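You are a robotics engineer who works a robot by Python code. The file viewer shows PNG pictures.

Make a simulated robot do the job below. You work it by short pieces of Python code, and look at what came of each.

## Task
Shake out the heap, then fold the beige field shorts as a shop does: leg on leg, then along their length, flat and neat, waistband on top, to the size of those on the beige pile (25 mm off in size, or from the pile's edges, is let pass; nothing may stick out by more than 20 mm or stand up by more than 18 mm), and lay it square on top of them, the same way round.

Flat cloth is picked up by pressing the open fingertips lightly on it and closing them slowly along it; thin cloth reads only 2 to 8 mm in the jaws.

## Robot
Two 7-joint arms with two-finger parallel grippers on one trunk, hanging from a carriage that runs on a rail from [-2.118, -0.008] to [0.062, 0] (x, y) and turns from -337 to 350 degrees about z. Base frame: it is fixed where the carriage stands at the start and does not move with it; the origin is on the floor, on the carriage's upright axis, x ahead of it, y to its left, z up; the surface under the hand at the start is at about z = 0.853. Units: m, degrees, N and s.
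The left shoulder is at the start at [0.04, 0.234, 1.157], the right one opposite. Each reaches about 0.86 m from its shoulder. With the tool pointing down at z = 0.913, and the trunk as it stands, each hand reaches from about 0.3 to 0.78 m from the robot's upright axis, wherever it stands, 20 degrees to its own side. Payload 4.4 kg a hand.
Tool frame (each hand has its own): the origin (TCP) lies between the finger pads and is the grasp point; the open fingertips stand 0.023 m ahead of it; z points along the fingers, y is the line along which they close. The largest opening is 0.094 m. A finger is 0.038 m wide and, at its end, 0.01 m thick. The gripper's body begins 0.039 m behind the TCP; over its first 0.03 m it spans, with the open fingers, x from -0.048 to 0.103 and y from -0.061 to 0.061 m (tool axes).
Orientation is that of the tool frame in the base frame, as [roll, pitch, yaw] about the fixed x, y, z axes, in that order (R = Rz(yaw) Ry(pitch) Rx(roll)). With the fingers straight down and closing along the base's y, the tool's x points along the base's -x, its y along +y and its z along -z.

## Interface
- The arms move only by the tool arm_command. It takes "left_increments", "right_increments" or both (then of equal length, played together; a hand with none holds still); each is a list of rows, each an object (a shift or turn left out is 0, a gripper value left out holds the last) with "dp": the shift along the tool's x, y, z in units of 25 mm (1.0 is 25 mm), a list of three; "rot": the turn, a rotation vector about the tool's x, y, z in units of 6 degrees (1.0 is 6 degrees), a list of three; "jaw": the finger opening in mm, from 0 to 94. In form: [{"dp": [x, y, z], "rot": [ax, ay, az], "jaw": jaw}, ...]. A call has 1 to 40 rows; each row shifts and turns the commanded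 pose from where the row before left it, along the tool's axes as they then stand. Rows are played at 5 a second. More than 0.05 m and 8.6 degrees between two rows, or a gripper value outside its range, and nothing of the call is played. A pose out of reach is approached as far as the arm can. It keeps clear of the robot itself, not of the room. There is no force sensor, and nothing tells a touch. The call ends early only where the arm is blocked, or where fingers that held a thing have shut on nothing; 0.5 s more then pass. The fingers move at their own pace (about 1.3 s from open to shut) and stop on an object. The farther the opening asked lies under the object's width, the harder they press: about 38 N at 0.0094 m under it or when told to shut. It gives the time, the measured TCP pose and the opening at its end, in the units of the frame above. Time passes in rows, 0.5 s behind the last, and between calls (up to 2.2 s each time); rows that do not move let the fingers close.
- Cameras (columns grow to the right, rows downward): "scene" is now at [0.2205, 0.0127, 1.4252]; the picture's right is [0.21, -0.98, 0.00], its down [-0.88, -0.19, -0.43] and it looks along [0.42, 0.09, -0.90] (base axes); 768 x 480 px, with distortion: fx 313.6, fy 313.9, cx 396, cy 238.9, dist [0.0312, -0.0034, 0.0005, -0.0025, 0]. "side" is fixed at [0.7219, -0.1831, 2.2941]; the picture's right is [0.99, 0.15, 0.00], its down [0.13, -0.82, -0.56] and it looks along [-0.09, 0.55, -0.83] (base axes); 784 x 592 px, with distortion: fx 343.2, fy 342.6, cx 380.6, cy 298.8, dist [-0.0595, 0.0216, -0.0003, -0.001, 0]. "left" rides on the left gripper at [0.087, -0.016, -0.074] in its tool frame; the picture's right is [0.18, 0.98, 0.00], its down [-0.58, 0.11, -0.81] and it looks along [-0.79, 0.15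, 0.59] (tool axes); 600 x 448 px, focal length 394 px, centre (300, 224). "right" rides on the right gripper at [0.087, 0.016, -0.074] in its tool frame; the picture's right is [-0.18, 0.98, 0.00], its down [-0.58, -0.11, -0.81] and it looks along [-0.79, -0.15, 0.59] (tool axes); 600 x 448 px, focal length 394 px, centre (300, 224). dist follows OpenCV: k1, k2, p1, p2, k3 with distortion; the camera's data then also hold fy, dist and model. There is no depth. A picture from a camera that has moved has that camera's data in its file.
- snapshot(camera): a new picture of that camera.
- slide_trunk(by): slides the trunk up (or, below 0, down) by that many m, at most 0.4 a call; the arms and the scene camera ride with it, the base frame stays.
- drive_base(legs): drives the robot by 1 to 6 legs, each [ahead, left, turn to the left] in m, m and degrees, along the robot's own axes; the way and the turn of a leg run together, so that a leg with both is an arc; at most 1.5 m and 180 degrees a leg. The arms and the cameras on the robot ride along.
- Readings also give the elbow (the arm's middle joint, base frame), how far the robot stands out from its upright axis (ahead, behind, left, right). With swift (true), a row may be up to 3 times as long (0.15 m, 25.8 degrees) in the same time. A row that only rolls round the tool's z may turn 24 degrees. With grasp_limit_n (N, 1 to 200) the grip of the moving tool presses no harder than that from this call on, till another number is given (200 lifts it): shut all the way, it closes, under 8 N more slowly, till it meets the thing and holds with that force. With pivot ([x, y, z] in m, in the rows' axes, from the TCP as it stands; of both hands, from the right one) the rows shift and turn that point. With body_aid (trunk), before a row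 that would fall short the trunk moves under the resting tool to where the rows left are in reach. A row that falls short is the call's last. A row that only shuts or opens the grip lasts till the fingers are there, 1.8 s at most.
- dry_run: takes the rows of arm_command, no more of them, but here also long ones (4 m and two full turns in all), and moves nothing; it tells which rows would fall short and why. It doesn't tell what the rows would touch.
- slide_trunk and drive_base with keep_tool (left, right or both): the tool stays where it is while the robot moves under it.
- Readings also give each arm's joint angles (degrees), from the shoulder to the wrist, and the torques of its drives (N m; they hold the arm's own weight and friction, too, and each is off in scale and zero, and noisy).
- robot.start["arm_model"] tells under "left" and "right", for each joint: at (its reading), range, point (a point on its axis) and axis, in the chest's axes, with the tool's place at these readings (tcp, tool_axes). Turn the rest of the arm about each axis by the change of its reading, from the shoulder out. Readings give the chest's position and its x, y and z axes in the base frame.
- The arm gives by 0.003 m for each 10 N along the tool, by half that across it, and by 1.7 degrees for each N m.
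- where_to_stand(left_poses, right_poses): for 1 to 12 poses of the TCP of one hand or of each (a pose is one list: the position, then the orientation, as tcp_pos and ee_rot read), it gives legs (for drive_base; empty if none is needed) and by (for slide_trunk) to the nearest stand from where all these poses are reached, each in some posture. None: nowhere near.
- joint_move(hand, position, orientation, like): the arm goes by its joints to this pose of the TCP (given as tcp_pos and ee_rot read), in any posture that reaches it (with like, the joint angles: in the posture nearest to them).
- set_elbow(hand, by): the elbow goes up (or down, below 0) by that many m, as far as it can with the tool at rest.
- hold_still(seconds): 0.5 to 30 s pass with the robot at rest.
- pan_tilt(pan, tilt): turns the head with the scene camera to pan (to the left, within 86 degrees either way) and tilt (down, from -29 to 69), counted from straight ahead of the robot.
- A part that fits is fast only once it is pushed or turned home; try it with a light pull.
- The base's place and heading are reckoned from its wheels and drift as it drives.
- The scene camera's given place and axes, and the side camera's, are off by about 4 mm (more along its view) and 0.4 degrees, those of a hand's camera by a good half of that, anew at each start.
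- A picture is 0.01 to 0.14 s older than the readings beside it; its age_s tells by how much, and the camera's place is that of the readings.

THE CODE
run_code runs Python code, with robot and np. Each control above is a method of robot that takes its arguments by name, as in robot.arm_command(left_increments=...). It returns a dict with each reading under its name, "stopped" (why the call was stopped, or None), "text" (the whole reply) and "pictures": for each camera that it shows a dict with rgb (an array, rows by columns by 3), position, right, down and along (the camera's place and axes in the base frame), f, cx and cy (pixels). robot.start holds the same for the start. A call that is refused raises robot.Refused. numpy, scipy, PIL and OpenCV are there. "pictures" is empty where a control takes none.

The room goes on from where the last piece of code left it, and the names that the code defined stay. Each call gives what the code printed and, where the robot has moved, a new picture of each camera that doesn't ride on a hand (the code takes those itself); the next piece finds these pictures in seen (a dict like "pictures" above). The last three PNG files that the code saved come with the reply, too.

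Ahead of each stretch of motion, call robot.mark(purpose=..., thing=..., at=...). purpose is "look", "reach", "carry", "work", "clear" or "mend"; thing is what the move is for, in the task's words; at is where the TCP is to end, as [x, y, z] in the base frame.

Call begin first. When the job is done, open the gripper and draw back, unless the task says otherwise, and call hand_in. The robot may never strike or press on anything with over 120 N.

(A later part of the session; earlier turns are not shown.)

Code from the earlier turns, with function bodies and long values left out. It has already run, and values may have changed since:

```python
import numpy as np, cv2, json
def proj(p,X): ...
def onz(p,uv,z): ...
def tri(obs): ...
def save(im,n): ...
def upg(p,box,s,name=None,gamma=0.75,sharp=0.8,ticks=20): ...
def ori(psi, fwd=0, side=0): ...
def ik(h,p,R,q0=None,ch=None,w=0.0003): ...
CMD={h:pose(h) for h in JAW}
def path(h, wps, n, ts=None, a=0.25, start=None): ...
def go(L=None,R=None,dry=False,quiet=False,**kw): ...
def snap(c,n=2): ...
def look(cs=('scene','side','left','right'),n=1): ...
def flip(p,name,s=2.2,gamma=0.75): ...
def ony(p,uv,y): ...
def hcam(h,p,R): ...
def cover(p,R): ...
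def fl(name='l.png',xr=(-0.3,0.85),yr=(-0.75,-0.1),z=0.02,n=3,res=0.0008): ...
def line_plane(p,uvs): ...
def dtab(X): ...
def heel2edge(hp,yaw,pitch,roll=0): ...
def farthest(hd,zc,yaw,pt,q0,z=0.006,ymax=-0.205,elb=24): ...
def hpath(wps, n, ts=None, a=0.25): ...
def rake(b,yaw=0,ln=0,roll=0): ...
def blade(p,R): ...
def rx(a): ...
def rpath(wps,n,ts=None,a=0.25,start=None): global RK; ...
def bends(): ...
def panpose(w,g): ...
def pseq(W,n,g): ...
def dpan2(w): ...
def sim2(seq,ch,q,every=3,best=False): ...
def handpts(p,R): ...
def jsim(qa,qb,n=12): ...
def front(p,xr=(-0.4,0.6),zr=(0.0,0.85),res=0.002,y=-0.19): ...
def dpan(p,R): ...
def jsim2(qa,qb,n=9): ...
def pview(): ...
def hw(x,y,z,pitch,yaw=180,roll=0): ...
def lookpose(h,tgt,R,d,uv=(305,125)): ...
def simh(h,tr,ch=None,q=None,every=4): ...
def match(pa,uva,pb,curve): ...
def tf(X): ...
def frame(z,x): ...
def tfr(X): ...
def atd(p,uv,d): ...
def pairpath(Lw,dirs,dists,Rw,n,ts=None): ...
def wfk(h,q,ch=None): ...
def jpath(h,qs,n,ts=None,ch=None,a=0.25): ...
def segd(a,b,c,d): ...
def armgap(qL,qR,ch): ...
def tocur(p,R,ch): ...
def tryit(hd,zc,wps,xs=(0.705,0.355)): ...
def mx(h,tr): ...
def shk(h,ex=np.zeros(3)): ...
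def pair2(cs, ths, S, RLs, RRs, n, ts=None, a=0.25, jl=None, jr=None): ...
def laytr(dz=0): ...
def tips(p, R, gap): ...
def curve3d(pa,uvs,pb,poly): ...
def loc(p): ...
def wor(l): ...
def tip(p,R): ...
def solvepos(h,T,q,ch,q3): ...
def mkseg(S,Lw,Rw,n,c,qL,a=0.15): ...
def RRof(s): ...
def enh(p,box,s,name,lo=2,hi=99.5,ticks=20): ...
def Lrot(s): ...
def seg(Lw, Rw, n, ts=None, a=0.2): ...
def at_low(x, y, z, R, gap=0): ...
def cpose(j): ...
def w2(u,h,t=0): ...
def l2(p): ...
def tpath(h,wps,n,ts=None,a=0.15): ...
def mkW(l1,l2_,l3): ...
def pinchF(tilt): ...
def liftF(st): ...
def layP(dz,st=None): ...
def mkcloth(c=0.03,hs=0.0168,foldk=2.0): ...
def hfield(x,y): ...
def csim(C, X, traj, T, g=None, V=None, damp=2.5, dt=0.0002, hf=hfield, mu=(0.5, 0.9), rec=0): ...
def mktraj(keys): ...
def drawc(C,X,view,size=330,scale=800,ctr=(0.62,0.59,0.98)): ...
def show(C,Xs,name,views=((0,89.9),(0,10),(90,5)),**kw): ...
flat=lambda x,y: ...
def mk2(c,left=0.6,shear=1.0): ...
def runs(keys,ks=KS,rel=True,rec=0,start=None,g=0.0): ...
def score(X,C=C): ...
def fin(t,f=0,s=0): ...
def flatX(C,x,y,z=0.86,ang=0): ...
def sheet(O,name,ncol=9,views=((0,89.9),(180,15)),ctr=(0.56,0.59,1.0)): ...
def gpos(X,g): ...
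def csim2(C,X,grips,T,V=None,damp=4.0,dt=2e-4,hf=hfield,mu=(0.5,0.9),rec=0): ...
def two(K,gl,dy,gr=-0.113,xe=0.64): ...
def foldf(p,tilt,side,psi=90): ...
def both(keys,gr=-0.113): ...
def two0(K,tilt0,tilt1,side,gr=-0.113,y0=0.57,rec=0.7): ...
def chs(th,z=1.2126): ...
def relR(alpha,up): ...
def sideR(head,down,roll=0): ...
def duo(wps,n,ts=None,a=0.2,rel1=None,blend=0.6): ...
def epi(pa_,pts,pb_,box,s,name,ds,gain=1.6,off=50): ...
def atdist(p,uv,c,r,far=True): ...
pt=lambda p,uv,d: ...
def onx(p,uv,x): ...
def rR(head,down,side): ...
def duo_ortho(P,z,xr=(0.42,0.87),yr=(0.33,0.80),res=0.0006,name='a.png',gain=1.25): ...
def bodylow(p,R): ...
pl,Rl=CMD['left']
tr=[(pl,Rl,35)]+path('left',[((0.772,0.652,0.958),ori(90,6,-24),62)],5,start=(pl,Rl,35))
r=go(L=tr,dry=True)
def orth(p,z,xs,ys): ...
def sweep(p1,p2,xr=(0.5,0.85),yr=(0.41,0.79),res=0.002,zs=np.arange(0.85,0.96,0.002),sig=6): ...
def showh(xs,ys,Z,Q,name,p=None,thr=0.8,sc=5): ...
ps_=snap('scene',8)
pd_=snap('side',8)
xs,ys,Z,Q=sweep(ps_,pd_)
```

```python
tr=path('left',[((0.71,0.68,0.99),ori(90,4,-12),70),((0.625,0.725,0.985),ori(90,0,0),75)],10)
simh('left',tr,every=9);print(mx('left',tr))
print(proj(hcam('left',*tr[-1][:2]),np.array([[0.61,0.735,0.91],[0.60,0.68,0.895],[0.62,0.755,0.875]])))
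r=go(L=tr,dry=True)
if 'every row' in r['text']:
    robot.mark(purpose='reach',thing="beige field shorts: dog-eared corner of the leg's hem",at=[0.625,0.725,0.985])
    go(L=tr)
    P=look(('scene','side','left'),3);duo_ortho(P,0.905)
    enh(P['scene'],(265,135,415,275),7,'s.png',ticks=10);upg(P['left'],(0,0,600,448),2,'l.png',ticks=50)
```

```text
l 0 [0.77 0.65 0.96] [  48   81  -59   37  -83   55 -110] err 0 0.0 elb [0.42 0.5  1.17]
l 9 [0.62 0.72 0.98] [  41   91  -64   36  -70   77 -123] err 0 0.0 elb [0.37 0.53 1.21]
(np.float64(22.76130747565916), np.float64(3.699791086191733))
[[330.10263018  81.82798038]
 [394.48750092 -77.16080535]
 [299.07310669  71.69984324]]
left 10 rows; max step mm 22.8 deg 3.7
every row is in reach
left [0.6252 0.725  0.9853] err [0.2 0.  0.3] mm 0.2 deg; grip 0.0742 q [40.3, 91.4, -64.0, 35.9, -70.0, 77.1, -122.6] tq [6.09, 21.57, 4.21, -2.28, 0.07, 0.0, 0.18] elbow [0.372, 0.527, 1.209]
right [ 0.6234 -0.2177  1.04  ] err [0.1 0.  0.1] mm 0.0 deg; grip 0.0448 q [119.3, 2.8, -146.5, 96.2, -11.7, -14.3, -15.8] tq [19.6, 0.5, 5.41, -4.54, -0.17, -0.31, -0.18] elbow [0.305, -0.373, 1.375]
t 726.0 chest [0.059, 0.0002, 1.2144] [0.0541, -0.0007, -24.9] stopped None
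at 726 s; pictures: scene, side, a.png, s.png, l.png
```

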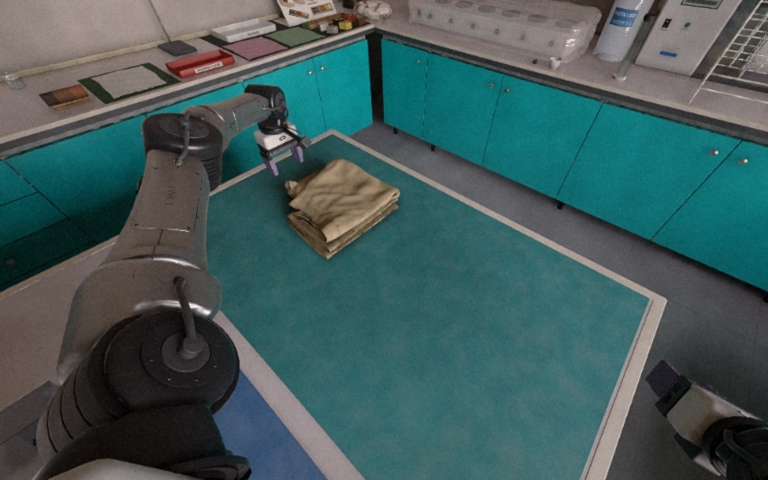

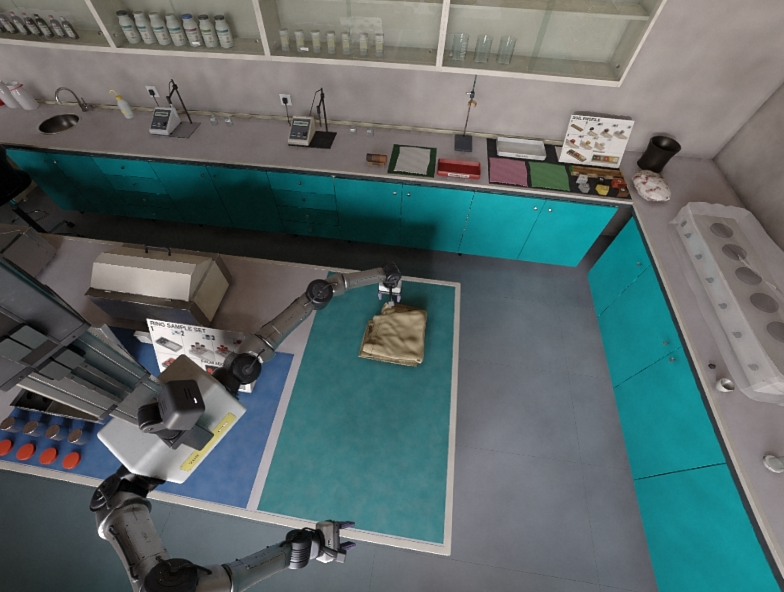

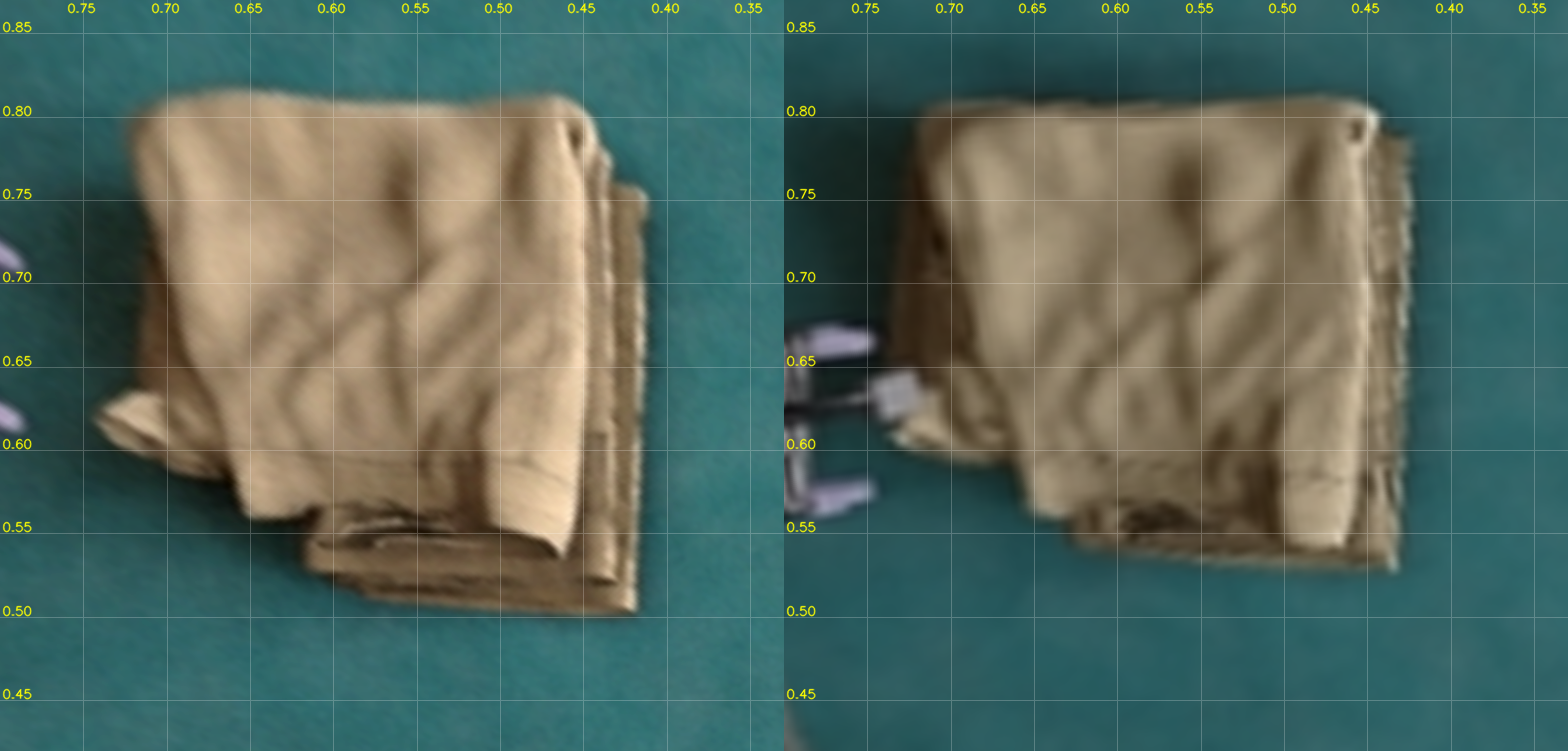

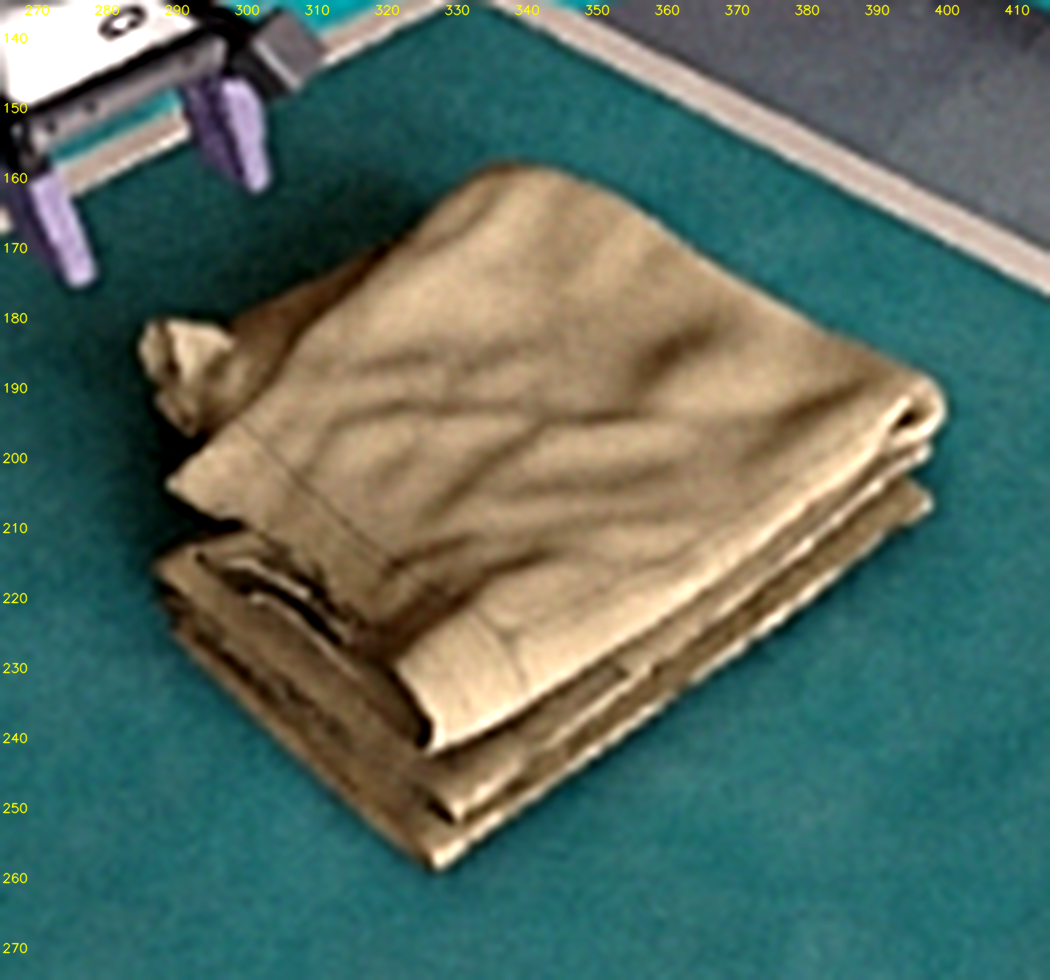

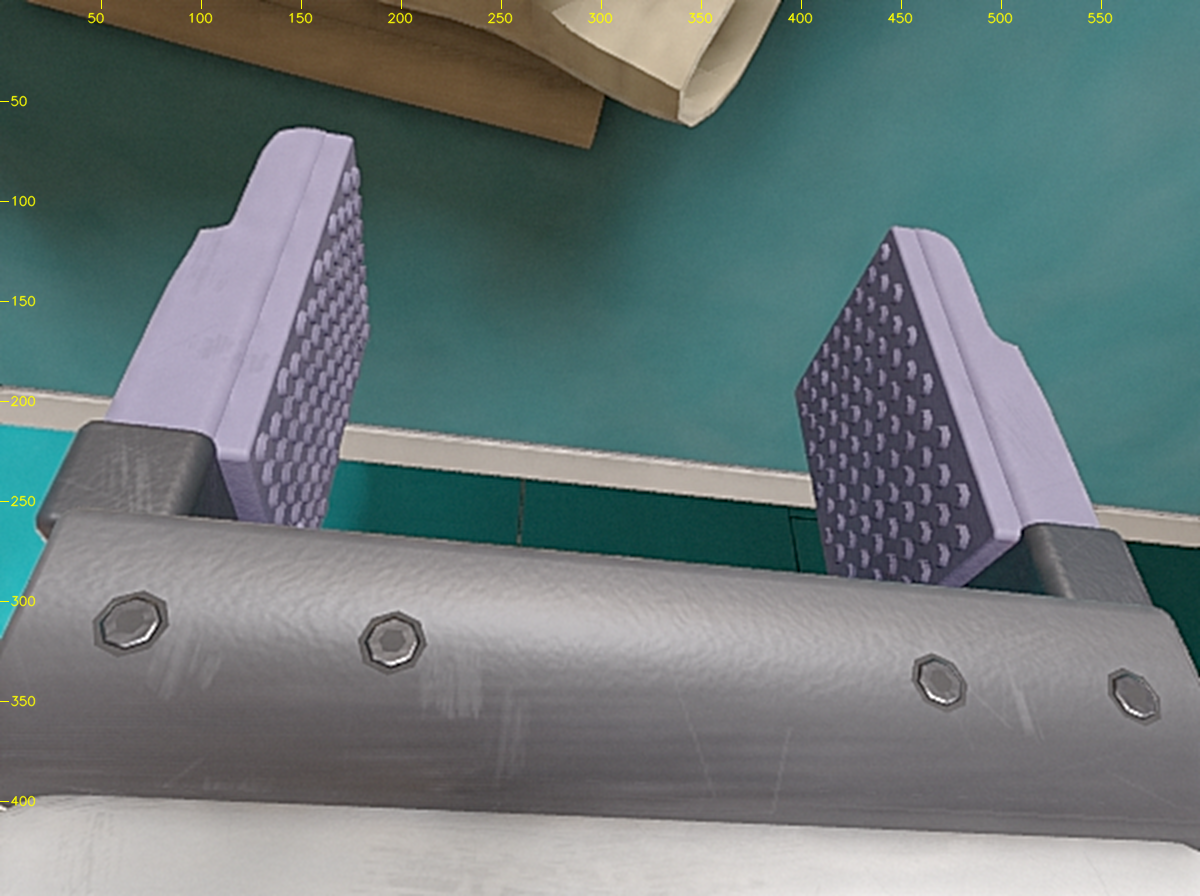

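```python
ps_=snap('scene',8);pd_=snap('side',8);pl_=P['left'];PLa=pl_
xs,ys,Z,Q=sweep(ps_,pd_,sig=5);showh(xs,ys,Z,Q,'a.png',ps_)
print('pile low hem corner',tri([(pl_,(295,73)),(pd_,(389.3,301.8))]),onz(pl_,(295,73),0.862))
for a,b in [((341,46),(289,180.8)),((346,62),(285.5,183)),((277,7),(297.5,182.5))]:
    print(tri([(pl_,a),(ps_,b)]))
enh(ps_,(278,168,318,212),22,'s.png',ticks=5);upg(pl_,(150,0,420,100),5,'l.png')
```

```text
pile low hem corner (array([0.62387935, 0.75142993, 0.88607947]), [array([0.3, 1.1]), array([0. , 0.1])]) [[0.62169976 0.76637381 0.862     ]]
(array([0.61331804, 0.71405023, 0.92191425]), [array([0. , 0.1]), array([0., 0.])])
(array([0.60698194, 0.72664276, 0.91077475]), [array([0.4, 1. ]), array([0.1, 0.1])])
(array([0.63750991, 0.71425599, 0.90142075]), [array([-0.4, -0.6]), array([-0.1, -0. ])])
at 726 s; pictures: a.png, s.png, l.png
```

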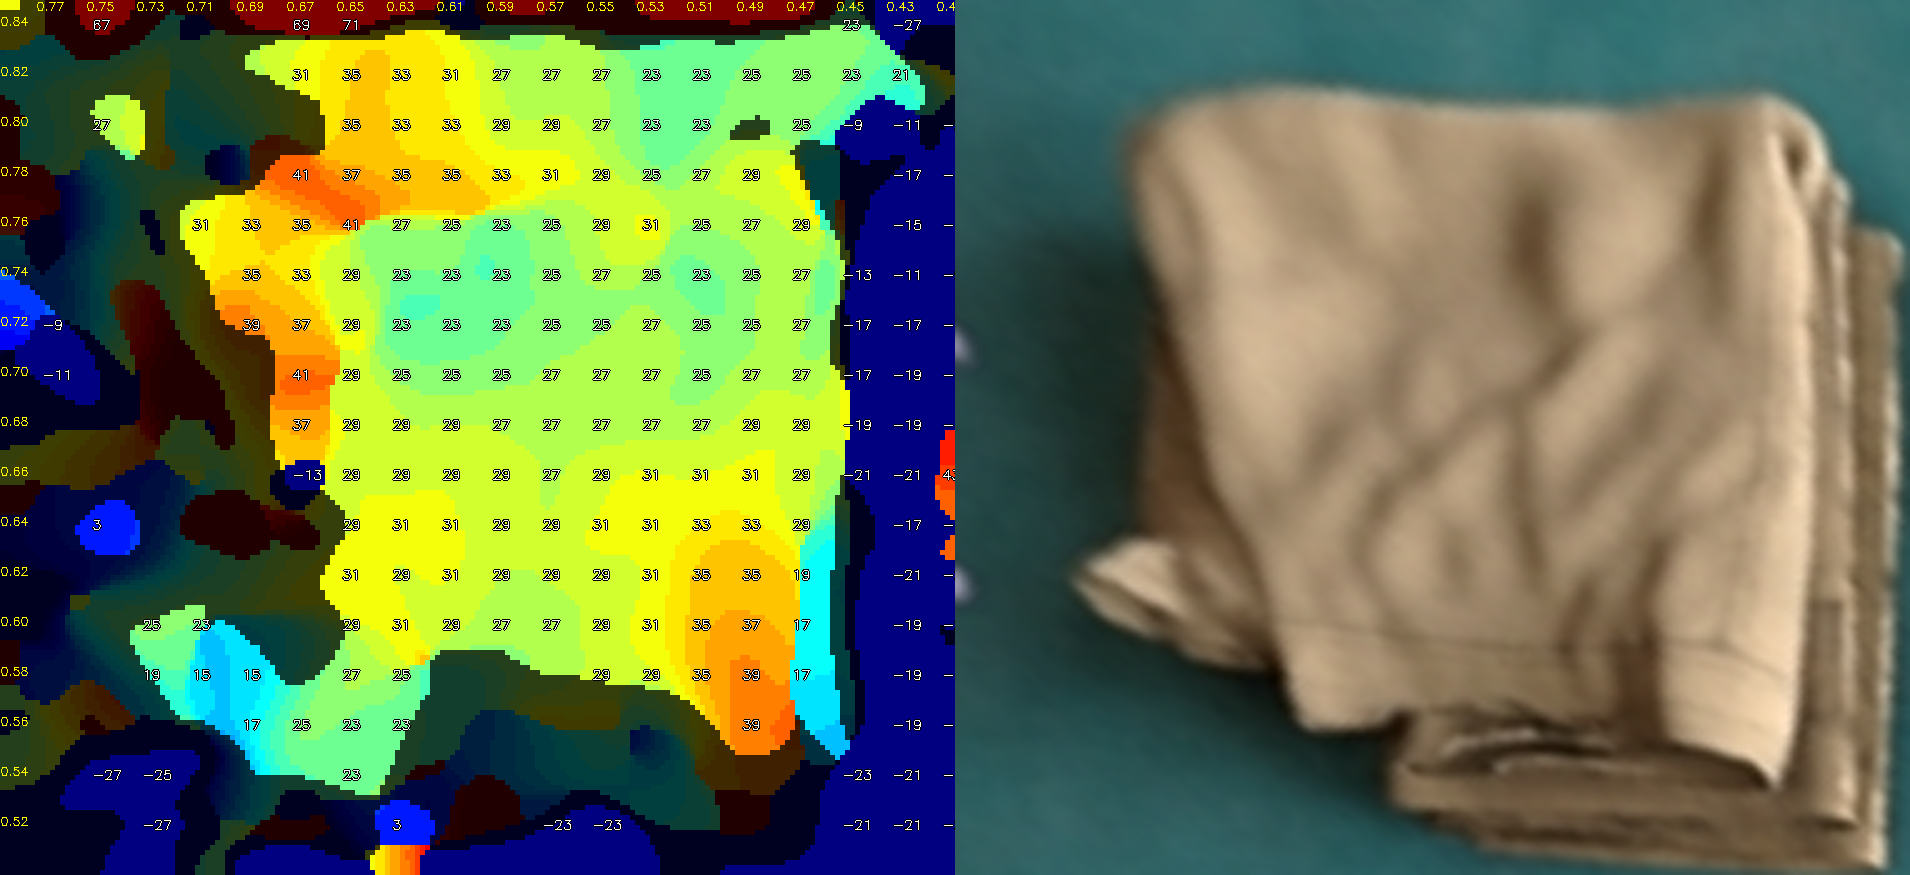

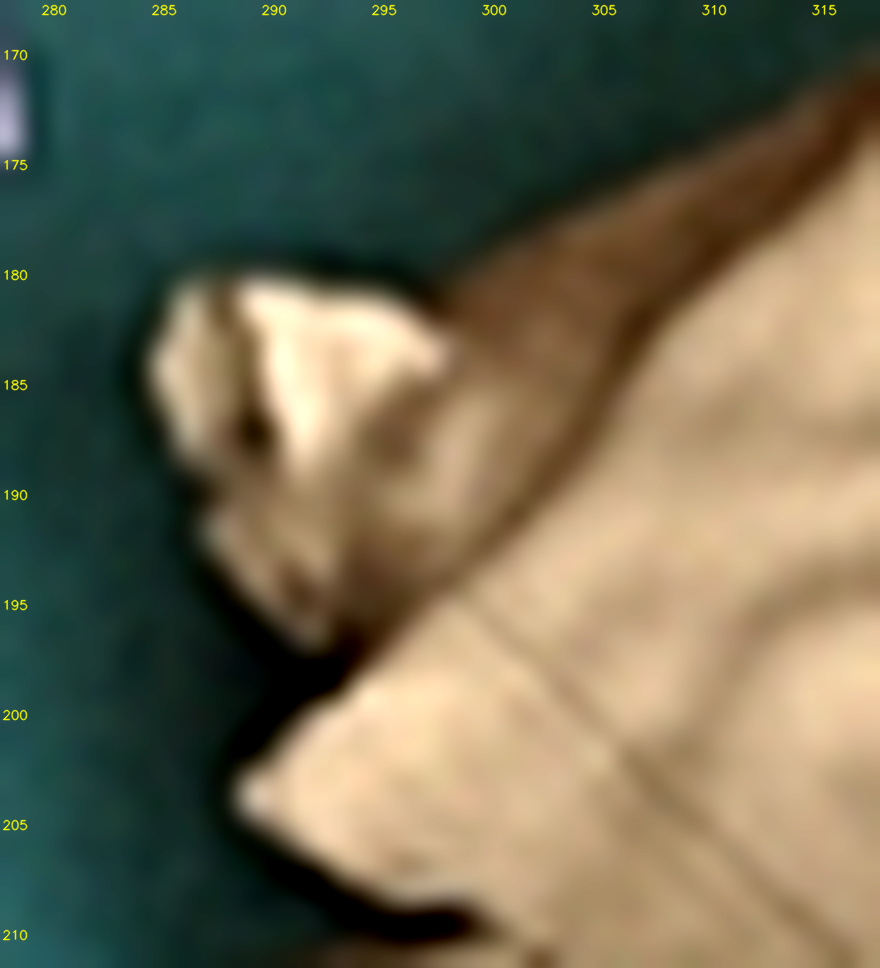

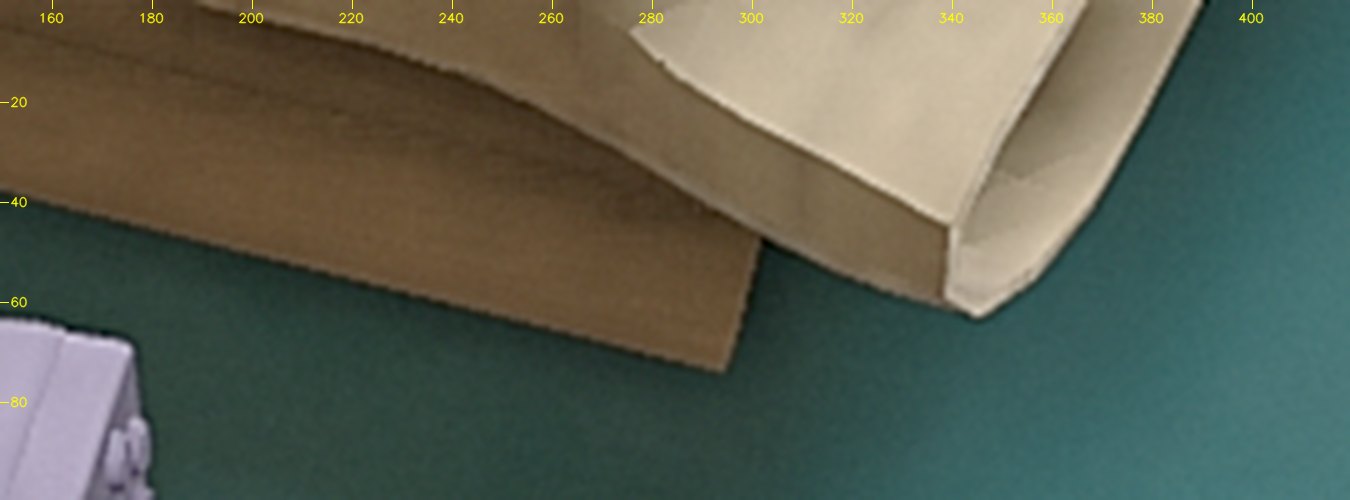

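```python
pL=np.array([0.553,0.728,0.942]);RL_=ori(-28,25,0)
tr=path('left',[((0.575,0.745,0.985),ori(25,10,0),85),(pL,RL_,88)],20,ts=[0.55,1.0],a=0.15)
simh('left',tr,every=5);print(mx('left',tr),min(tips(p,R,j)[:,2].min() for p,R,j in tr),np.round(hcam('left',pL,RL_)['position'],3))
print(np.round(proj(hcam('left',pL,RL_),np.array([[0.613,0.714,0.922],[0.595,0.69,0.885],[0.62,0.755,0.865],[0.8,0.72,0.89],[0.558,0.655,0.905]]))))
r=go(L=tr,dry=True)
if 'every row' in r['text']:
    robot.mark(purpose='look',thing="beige field shorts: the legs' outer hem corners",at=pL.tolist())
    go(L=tr)
    P=look(('scene','side','left'),3)
    upg(P['left'],(0,0,600,300),3,'l.png',ticks=50)
```

```text
l 0 [0.62 0.73 0.98] [  40   92  -64   36  -69   77 -124] err 0 0.0 elb [0.37 0.53 1.21]
l 5 [0.6  0.74 0.98] [  46   99  -80   47  -62   66 -152] err 0 0.0 elb [0.34 0.54 1.24]
l 10 [0.57 0.74 0.98] [  91  110 -103   65  -90   66 -170] err 13 6.6 elb [0.26 0.57 1.21]
l 15 [0.56 0.74 0.96] [  35  115  -93   86  -90   13 -170] err 36 24.4 elb [0.27 0.55 1.32]
l 19 [0.55 0.73 0.94] [ -16  105  -76   55 -146  -55 -111] err 0 0.0 elb [0.37 0.52 1.28]
(np.float64(8.787457758932772), np.float64(7.180868269029844)) 0.9131251739250839 [0.448 0.766 0.972]
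[[316. 192.]
 [260. 102.]
 [413.  77.]
 [383. 217.]
 [131. 109.]]
left 20 rows; max step mm 8.8 deg 7.2
left hand would fall short: row 10, 11, 12, 13, 14, 15, 16, 17, 18, 19 (row 10: joint 7 at its end (1 is at the shoulder); short by 0.003 m and 5.0 degrees; another posture of the arm reaches the last pose; with body_aid the robot looks for a place from which the rows are in reach)
at 726 s; pictures: scene, side
```

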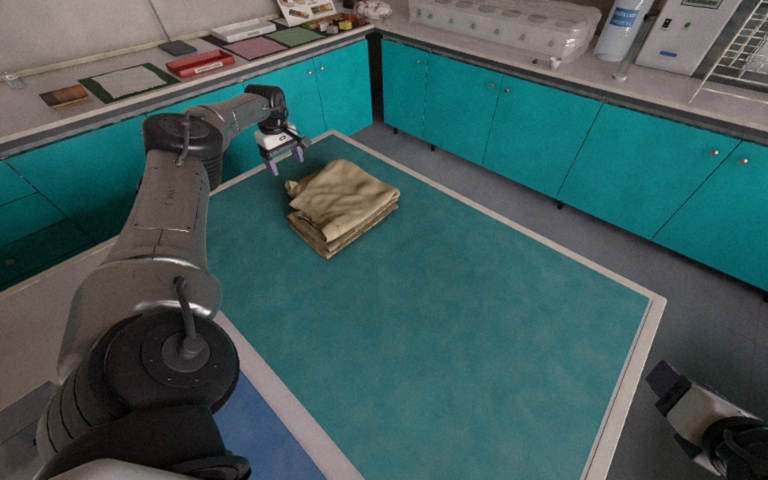

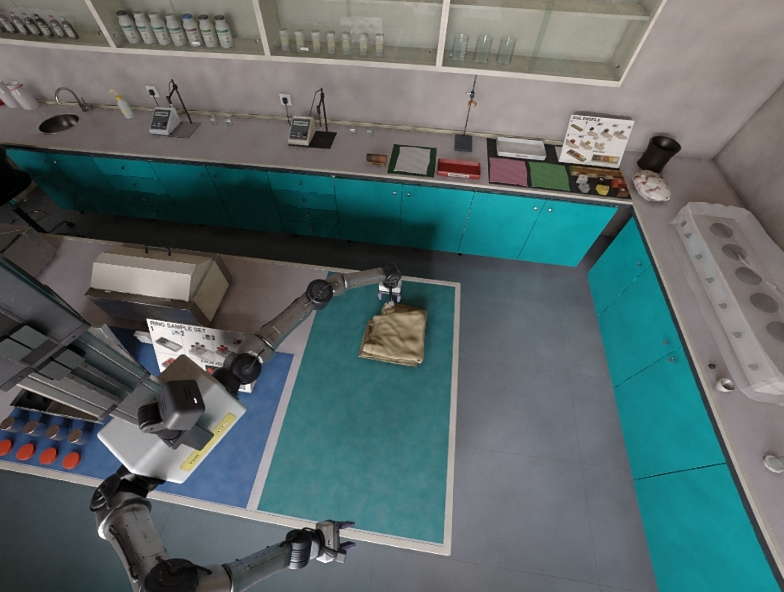

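```python
T=np.array([[0.613,0.714,0.922],[0.595,0.69,0.885],[0.62,0.755,0.865],[0.60,0.66,0.885],[0.558,0.655,0.905]])
for p,R in [((0.575,0.70,0.935),ori(90,0,-50)),((0.57,0.685,0.94),ori(75,0,-50)),((0.565,0.68,0.945),ori(60,10,-40)),((0.56,0.685,0.945),ori(55,15,-30))]:
    p=np.array(p);q,e1,e2=ik('left',p,R);c=hcam('left',p,R)
    print(np.round(q),round(e1*1000),np.round(c['position'],3),np.round(proj(c,T)).astype(int).tolist(),bodylow(p,R)[0],np.round(tips(p,R,50)[np.argmin(tips(p,R,50)[:,2])],3))
```

```text
[  90.  118. -121.   76.  -26.   19. -157.] 0 [0.529 0.613 0.995] [[255, 139], [376, 84], [327, 153], [398, -12], [485, 67]] [0.506, 0.748, 0.913] [0.57  0.719 0.893]
[ 100.  121. -121.   72.  -35.   37. -164.] 0 [0.503 0.613 1.   ] [[265, 185], [362, 122], [340, 199], [361, 41], [429, 78]] [0.516, 0.749, 0.918] [0.57  0.705 0.898]
[  93.  119. -116.   75.  -47.   38. -162.] 0 [0.494 0.607 1.   ] [[272, 190], [347, 108], [348, 183], [326, 34], [392, 56]] [0.488, 0.683, 0.931] [0.549 0.672 0.903]
[  77.  117. -111.   77.  -49.   33. -160.] 0 [0.492 0.607 0.995] [[256, 176], [315, 81], [333, 154], [279, 8], [347, 21]] [0.482, 0.692, 0.94] [0.539 0.684 0.904]
at 726 s; pictures: none, as the robot has not moved
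```

```python
pL=np.array([0.553,0.697,0.95]);RL_=ori(76,4,-48)
tr=path('left',[((0.575,0.712,0.98),ori(84,2,-24),60),(pL,RL_,50)],11,ts=[0.55,1.0],a=0.2)
simh('left',tr,every=5);print(mx('left',tr),min(tips(p,R,j)[:,2].min() for p,R,j in tr),np.round(tips(pL,RL_,50),3)[[0,1,2,3]].tolist(),np.round(proj(hcam('left',pL,RL_),T)).astype(int).tolist())
r=go(L=tr,dry=True)
if 'every row' in r['text']:
    robot.mark(purpose='reach',thing="beige field shorts: the legs' outer hem corners",at=pL.tolist())
    go(L=tr)
    P=look(('scene','side','left'),3)
    upg(P['left'],(50,0,550,300),3.2,'l.png',ticks=50,gamma=0.6)
```

```text
l 0 [0.62 0.72 0.98] [  40   93  -67   39  -66   75 -123] err 0 0.0 elb [0.36 0.53 1.22]
l 5 [0.57 0.71 0.98] [  54  112  -95   70  -43   39 -134] err 0 0.0 elb [0.26 0.56 1.28]
l 10 [0.55 0.7  0.95] [  93  123 -117   75  -37   31 -160] err 0 0.0 elb [0.17 0.57 1.19]
(np.float64(11.778279538475557), np.float64(6.308337559105618)) 0.9077505687982482 [[0.59, 0.709, 0.954], [0.596, 0.707, 0.962], [0.583, 0.672, 0.952], [0.589, 0.67, 0.96]] [[254, 124], [349, 58], [329, 143], [348, -29], [412, 1]]
left 11 rows; max step mm 11.8 deg 6.3
every row is in reach
left [0.5534 0.6966 0.9502] err [ 0.4 -0.4  0.2] mm 0.3 deg; grip 0.0491 q [89.4, 121.5, -117.1, 75.6, -31.6, 30.0, -162.5] tq [-4.2, 0.73, 7.72, -0.18, 0.49, -0.27, 0.16] elbow [0.177, 0.571, 1.201]
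right [ 0.6234 -0.2178  1.04  ] err [ 0.1 -0.1  0.1] mm 0.1 deg; grip 0.0448 q [119.4, 2.9, -146.4, 96.2, -11.3, -14.2, -16.3] tq [19.33, 0.62, 5.45, -4.73, -0.24, -0.3, -0.16] elbow [0.304, -0.3731, 1.375]
t 728.8 chest [0.0589, 0.0001, 1.2132] [0.054, -0.0007, -24.9] stopped None
at 729 s; pictures: scene, side, l.png
```

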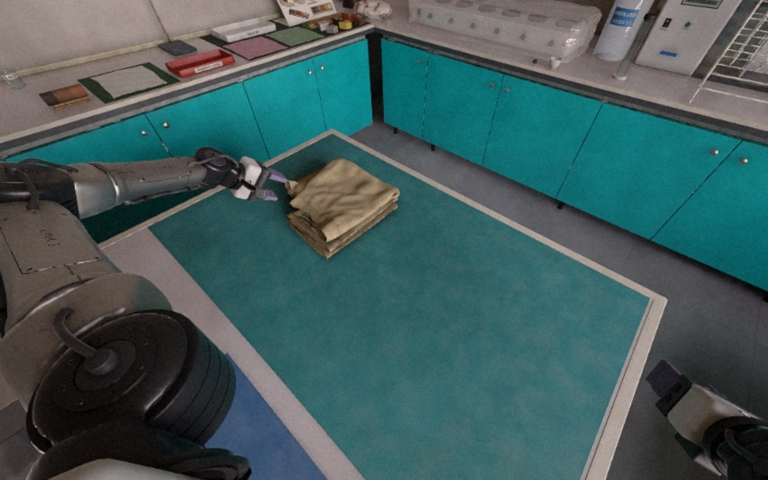

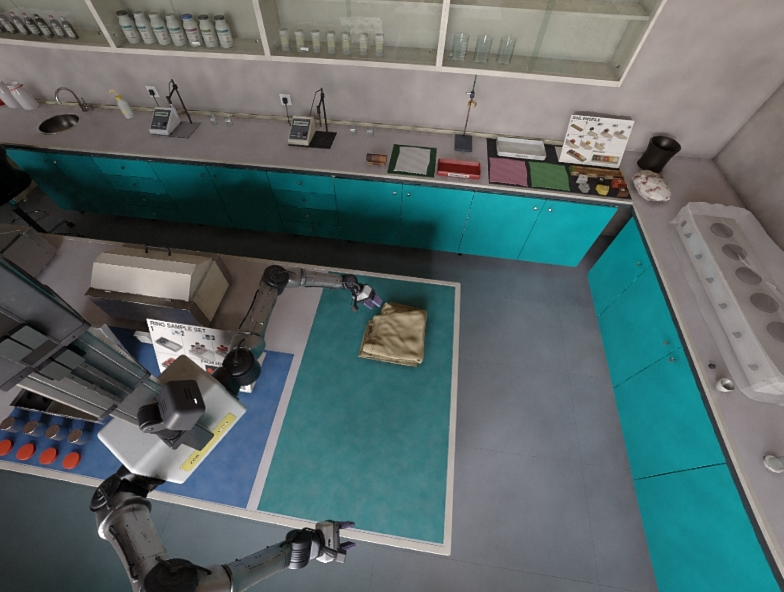

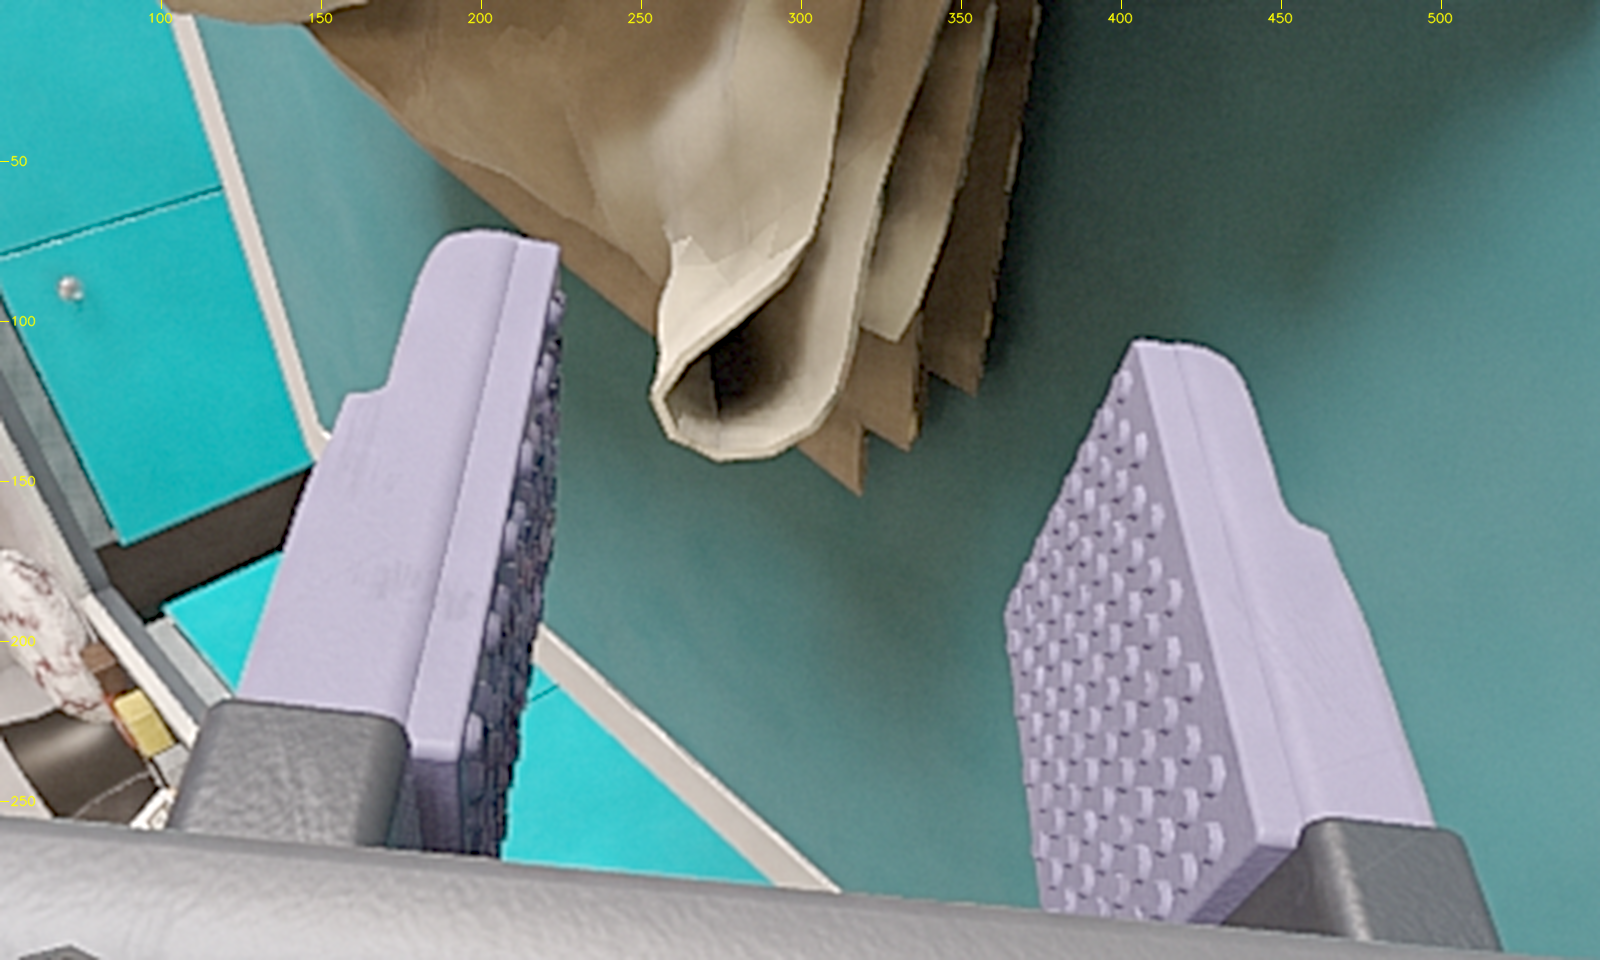

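```python
PLb=snap('left',3)
upg(PLb,(220,0,400,170),7,'l.png',ticks=20,gamma=0.55)
pts=[(331,106),(335,140),(320,154),(355,122),(254,122),(300,75)]
epi(PLb,pts,ps_,(276,168,316,212),22,'s.png',np.arange(0.13,0.26,0.005),gain=1.7,off=30)
print(tri([(PLb,(320,154)),(PLa,(295,73))]),tri([(PLb,(335,140)),(PLa,(295,73))]),tri([(PLb,(254,122)),(PLa,(341,46))]),tri([(PLb,(278,143)),(PLa,(346,62))]),sep='\n')
for uv in pts[:4]: print(uv,[np.round(onz(PLb,uv,z)[0],3).tolist() for z in (0.857,0.868,0.878,0.888)])
```

```text
(array([0.62232668, 0.7618727 , 0.86980163]), [array([ 0.2, -0.8]), array([0.1, 0.9])])
(array([0.62267892, 0.76338593, 0.858503  ]), [array([-2.1,  7.4]), array([-0.8, -8.8])])
(array([0.61334477, 0.7140205 , 0.92202681]), [array([ 0. , -0.2]), array([0. , 0.2])])
(array([0.60768817, 0.72517005, 0.91362559]), [array([ 0.2, -1.2]), array([0.1, 1.4])])
(331, 106) [[0.629, 0.739, 0.857], [0.619, 0.73, 0.868], [0.61, 0.722, 0.878], [0.601, 0.714, 0.888]]
(335, 140) [[0.623, 0.759, 0.857], [0.614, 0.749, 0.868], [0.605, 0.739, 0.878], [0.596, 0.73, 0.888]]
(320, 154) [[0.634, 0.776, 0.857], [0.624, 0.764, 0.868], [0.615, 0.754, 0.878], [0.605, 0.744, 0.888]]
(355, 122) [[0.61, 0.74, 0.857], [0.601, 0.731, 0.868], [0.594, 0.723, 0.878], [0.586, 0.715, 0.888]]
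at 729 s; pictures: l.png, s.png
```

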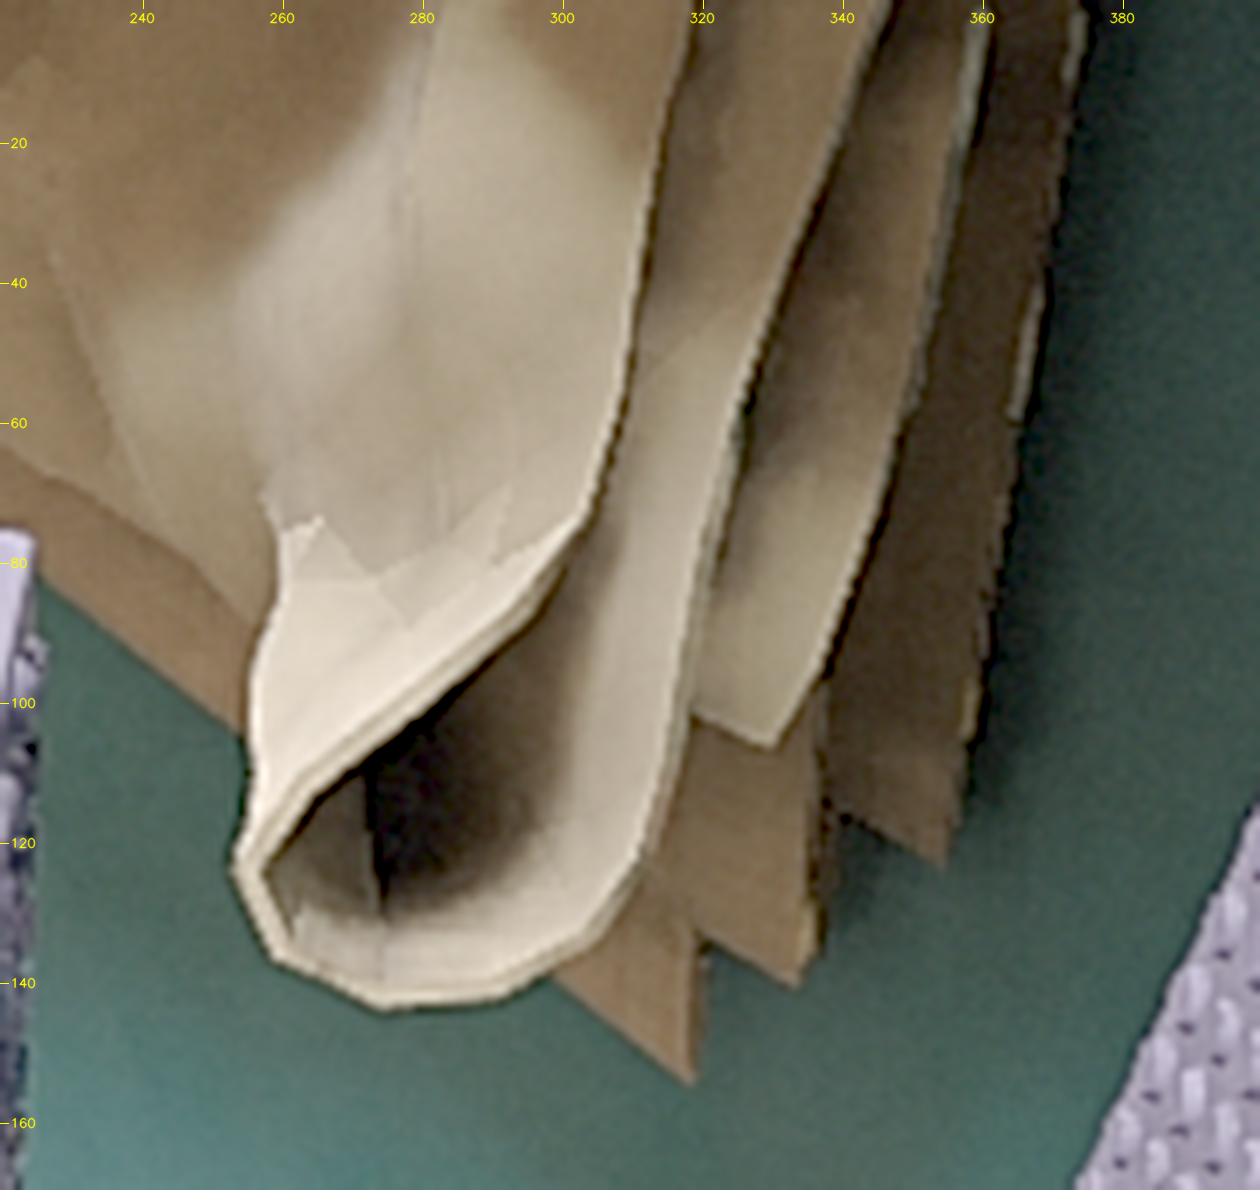

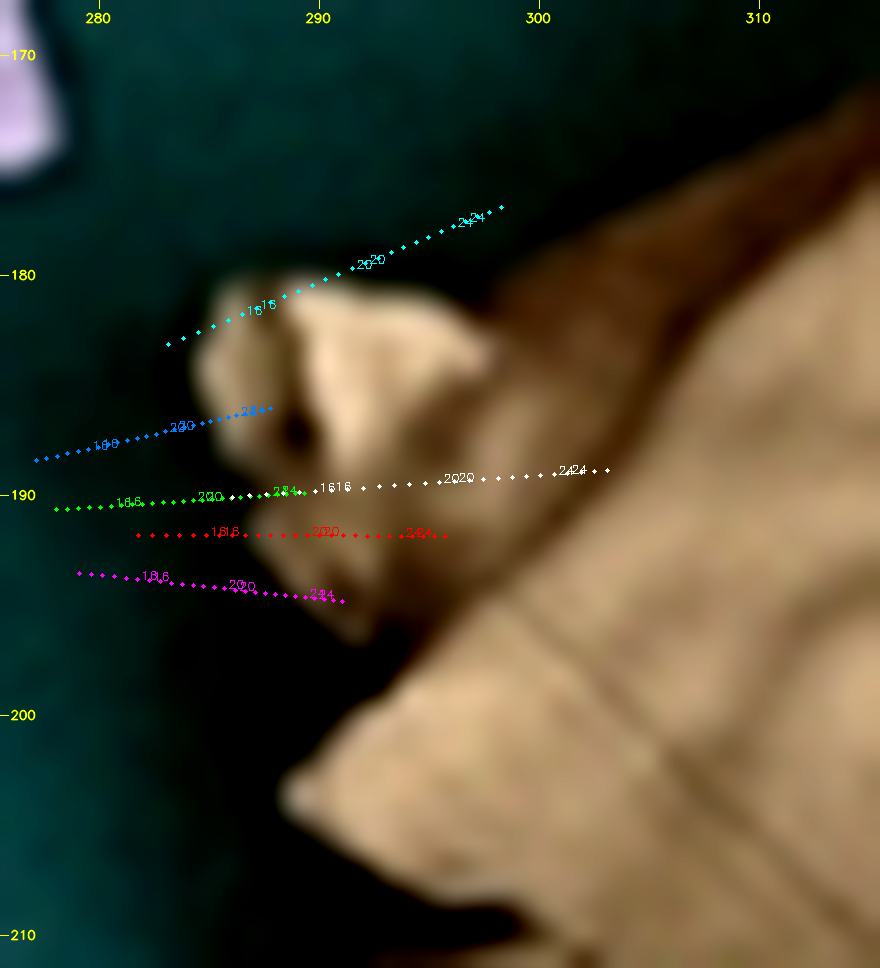

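```python
def low_tip_pose(pt_,R,gap):
    c=[R.apply([0,s*gap/2000,0.023]) for s in (-1,1)];c=c[int(c[1][2]<c[0][2])];return np.array(pt_)-c
RGp=ori(78,0,-54);gap=56
pPre=low_tip_pose((0.583,0.711,0.879),RGp,gap);pG=low_tip_pose((0.607,0.706,0.879),RGp,gap)
for p in (pPre,pG):
    print(np.round(p,3),bodylow(p,RGp),np.round(tips(p,RGp,gap),3).tolist(),np.round(hcam('left',p,RGp)['position'],3))
tr=path('left',[(pPre+[-0.006,0.002,0.012],RGp,gap),(pPre,RGp,gap)],6)
simh('left',tr+[(pG,RGp,gap),(pG+[0.01,0.03,0.0],RGp,0)],every=1)
r=go(L=tr+[(pG,RGp,gap),(pG+[0.01,0.03,0.0],RGp,0)],dry=True)
```

```text
[0.581 0.711 0.915] [[0.525, 0.772, 0.889], [0.509, 0.696, 0.889]] [[0.619, 0.723, 0.924], [0.625, 0.722, 0.932], [0.611, 0.686, 0.924], [0.617, 0.684, 0.932], [0.587, 0.73, 0.879], [0.581, 0.731, 0.871], [0.579, 0.692, 0.879], [0.573, 0.694, 0.871]] [0.513 0.637 0.972]
[0.605 0.706 0.915] [[0.549, 0.767, 0.889], [0.533, 0.691, 0.889]] [[0.643, 0.718, 0.924], [0.649, 0.717, 0.932], [0.635, 0.681, 0.924], [0.641, 0.679, 0.932], [0.611, 0.725, 0.879], [0.605, 0.726, 0.871], [0.603, 0.687, 0.879], [0.597, 0.689, 0.871]] [0.537 0.632 0.972]
l 0 [0.56 0.7  0.95] [  90  121 -118   74  -29   31 -165] err 0 0.0 elb [0.18 0.57 1.2 ]
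l 1 [0.56 0.71 0.94] [  93  120 -121   70  -24   33 -170] err 0 0.0 elb [0.19 0.57 1.19]
l 2 [0.57 0.71 0.94] [ 101  120 -123   66  -28   36 -169] err 0 0.0 elb [0.19 0.57 1.16]
l 3 [0.57 0.71 0.93] [ 109  120 -126   63  -31   39 -169] err 0 0.0 elb [0.2  0.57 1.14]
l 4 [0.58 0.71 0.92] [ 114  121 -127   62  -36   40 -168] err 0 0.0 elb [0.2  0.56 1.13]
l 5 [0.58 0.71 0.92] [ 115  121 -128   61  -36   40 -168] err 0 0.0 elb [0.2  0.56 1.12]
l 6 [0.6  0.71 0.92] [ 120  119 -131   59  -40   40 -165] err 0 0.0 elb [0.22 0.56 1.12]
l 7 [0.61 0.74 0.92] [ 134  116 -133   45  -47   49 -167] err 0 0.0 elb [0.26 0.55 1.1 ]
left 8 rows; max step mm 31.6 deg 2.0
every row is in reach
at 729 s; pictures: scene, side
```

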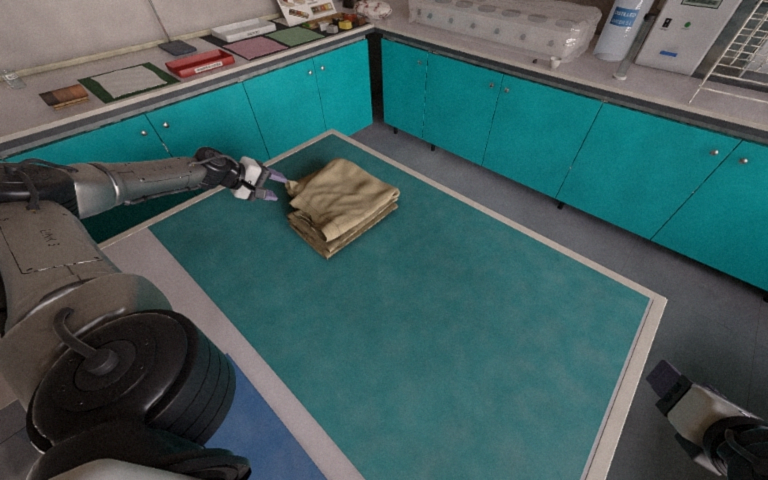

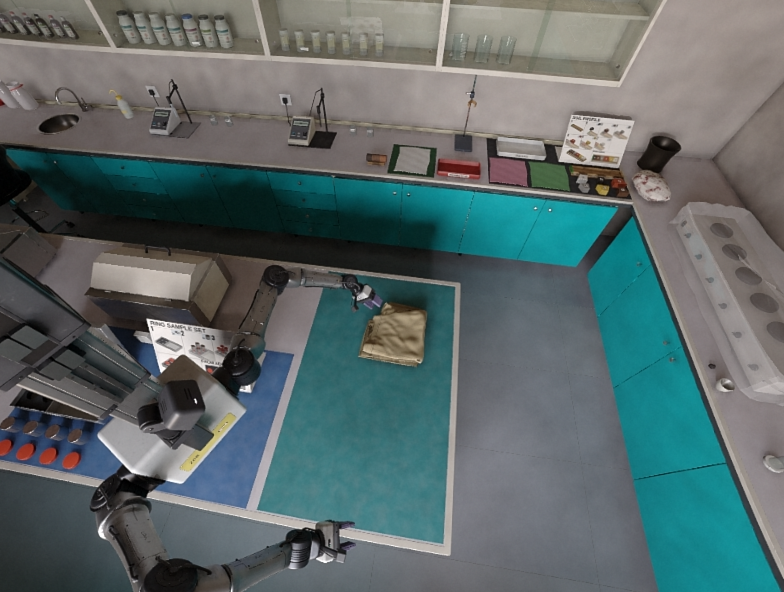

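```python
RGp=ori(81,0,-55);gap=64
pPre=low_tip_pose((0.583,0.709,0.879),RGp,gap)
tr=path('left',[(pPre+[-0.012,0.0,0.014],RGp,gap),(pPre,RGp,gap)],6)
r=go(L=tr,dry=True)
if 'every row' in r['text']:
    robot.mark(purpose='reach',thing="beige field shorts: the legs' outer hem corners",at=pPre.tolist())
    go(L=tr)
    PLc=snap('left',3);upg(PLc,(100,0,520,290),3.6,'l.png',ticks=20,gamma=0.55)
```

```text
left 6 rows; max step mm 12.5 deg 2.4
every row is in reach
left [0.5807 0.7109 0.9228] err [-1.8  1.8  4.4] mm 0.4 deg; grip 0.0636 q [114.9, 122.2, -126.2, 64.6, -40.3, 36.6, -162.5] tq [-3.44, -9.57, 4.05, 1.99, 0.03, -0.5, 0.07] elbow [0.193, 0.561, 1.123]
right [ 0.6234 -0.2163  1.0396] err [ 0.1  1.4 -0.3] mm 0.0 deg; grip 0.0448 q [119.2, 2.8, -146.5, 96.2, -11.3, -14.4, -16.3] tq [19.28, 1.58, 5.58, -4.77, -0.28, -0.21, -0.2] elbow [0.305, -0.373, 1.375]
t 730.5 chest [0.0589, 0.0012, 1.2148] [0.054, -0.0007, -24.9] stopped None
at 731 s; pictures: scene, side, l.png
```

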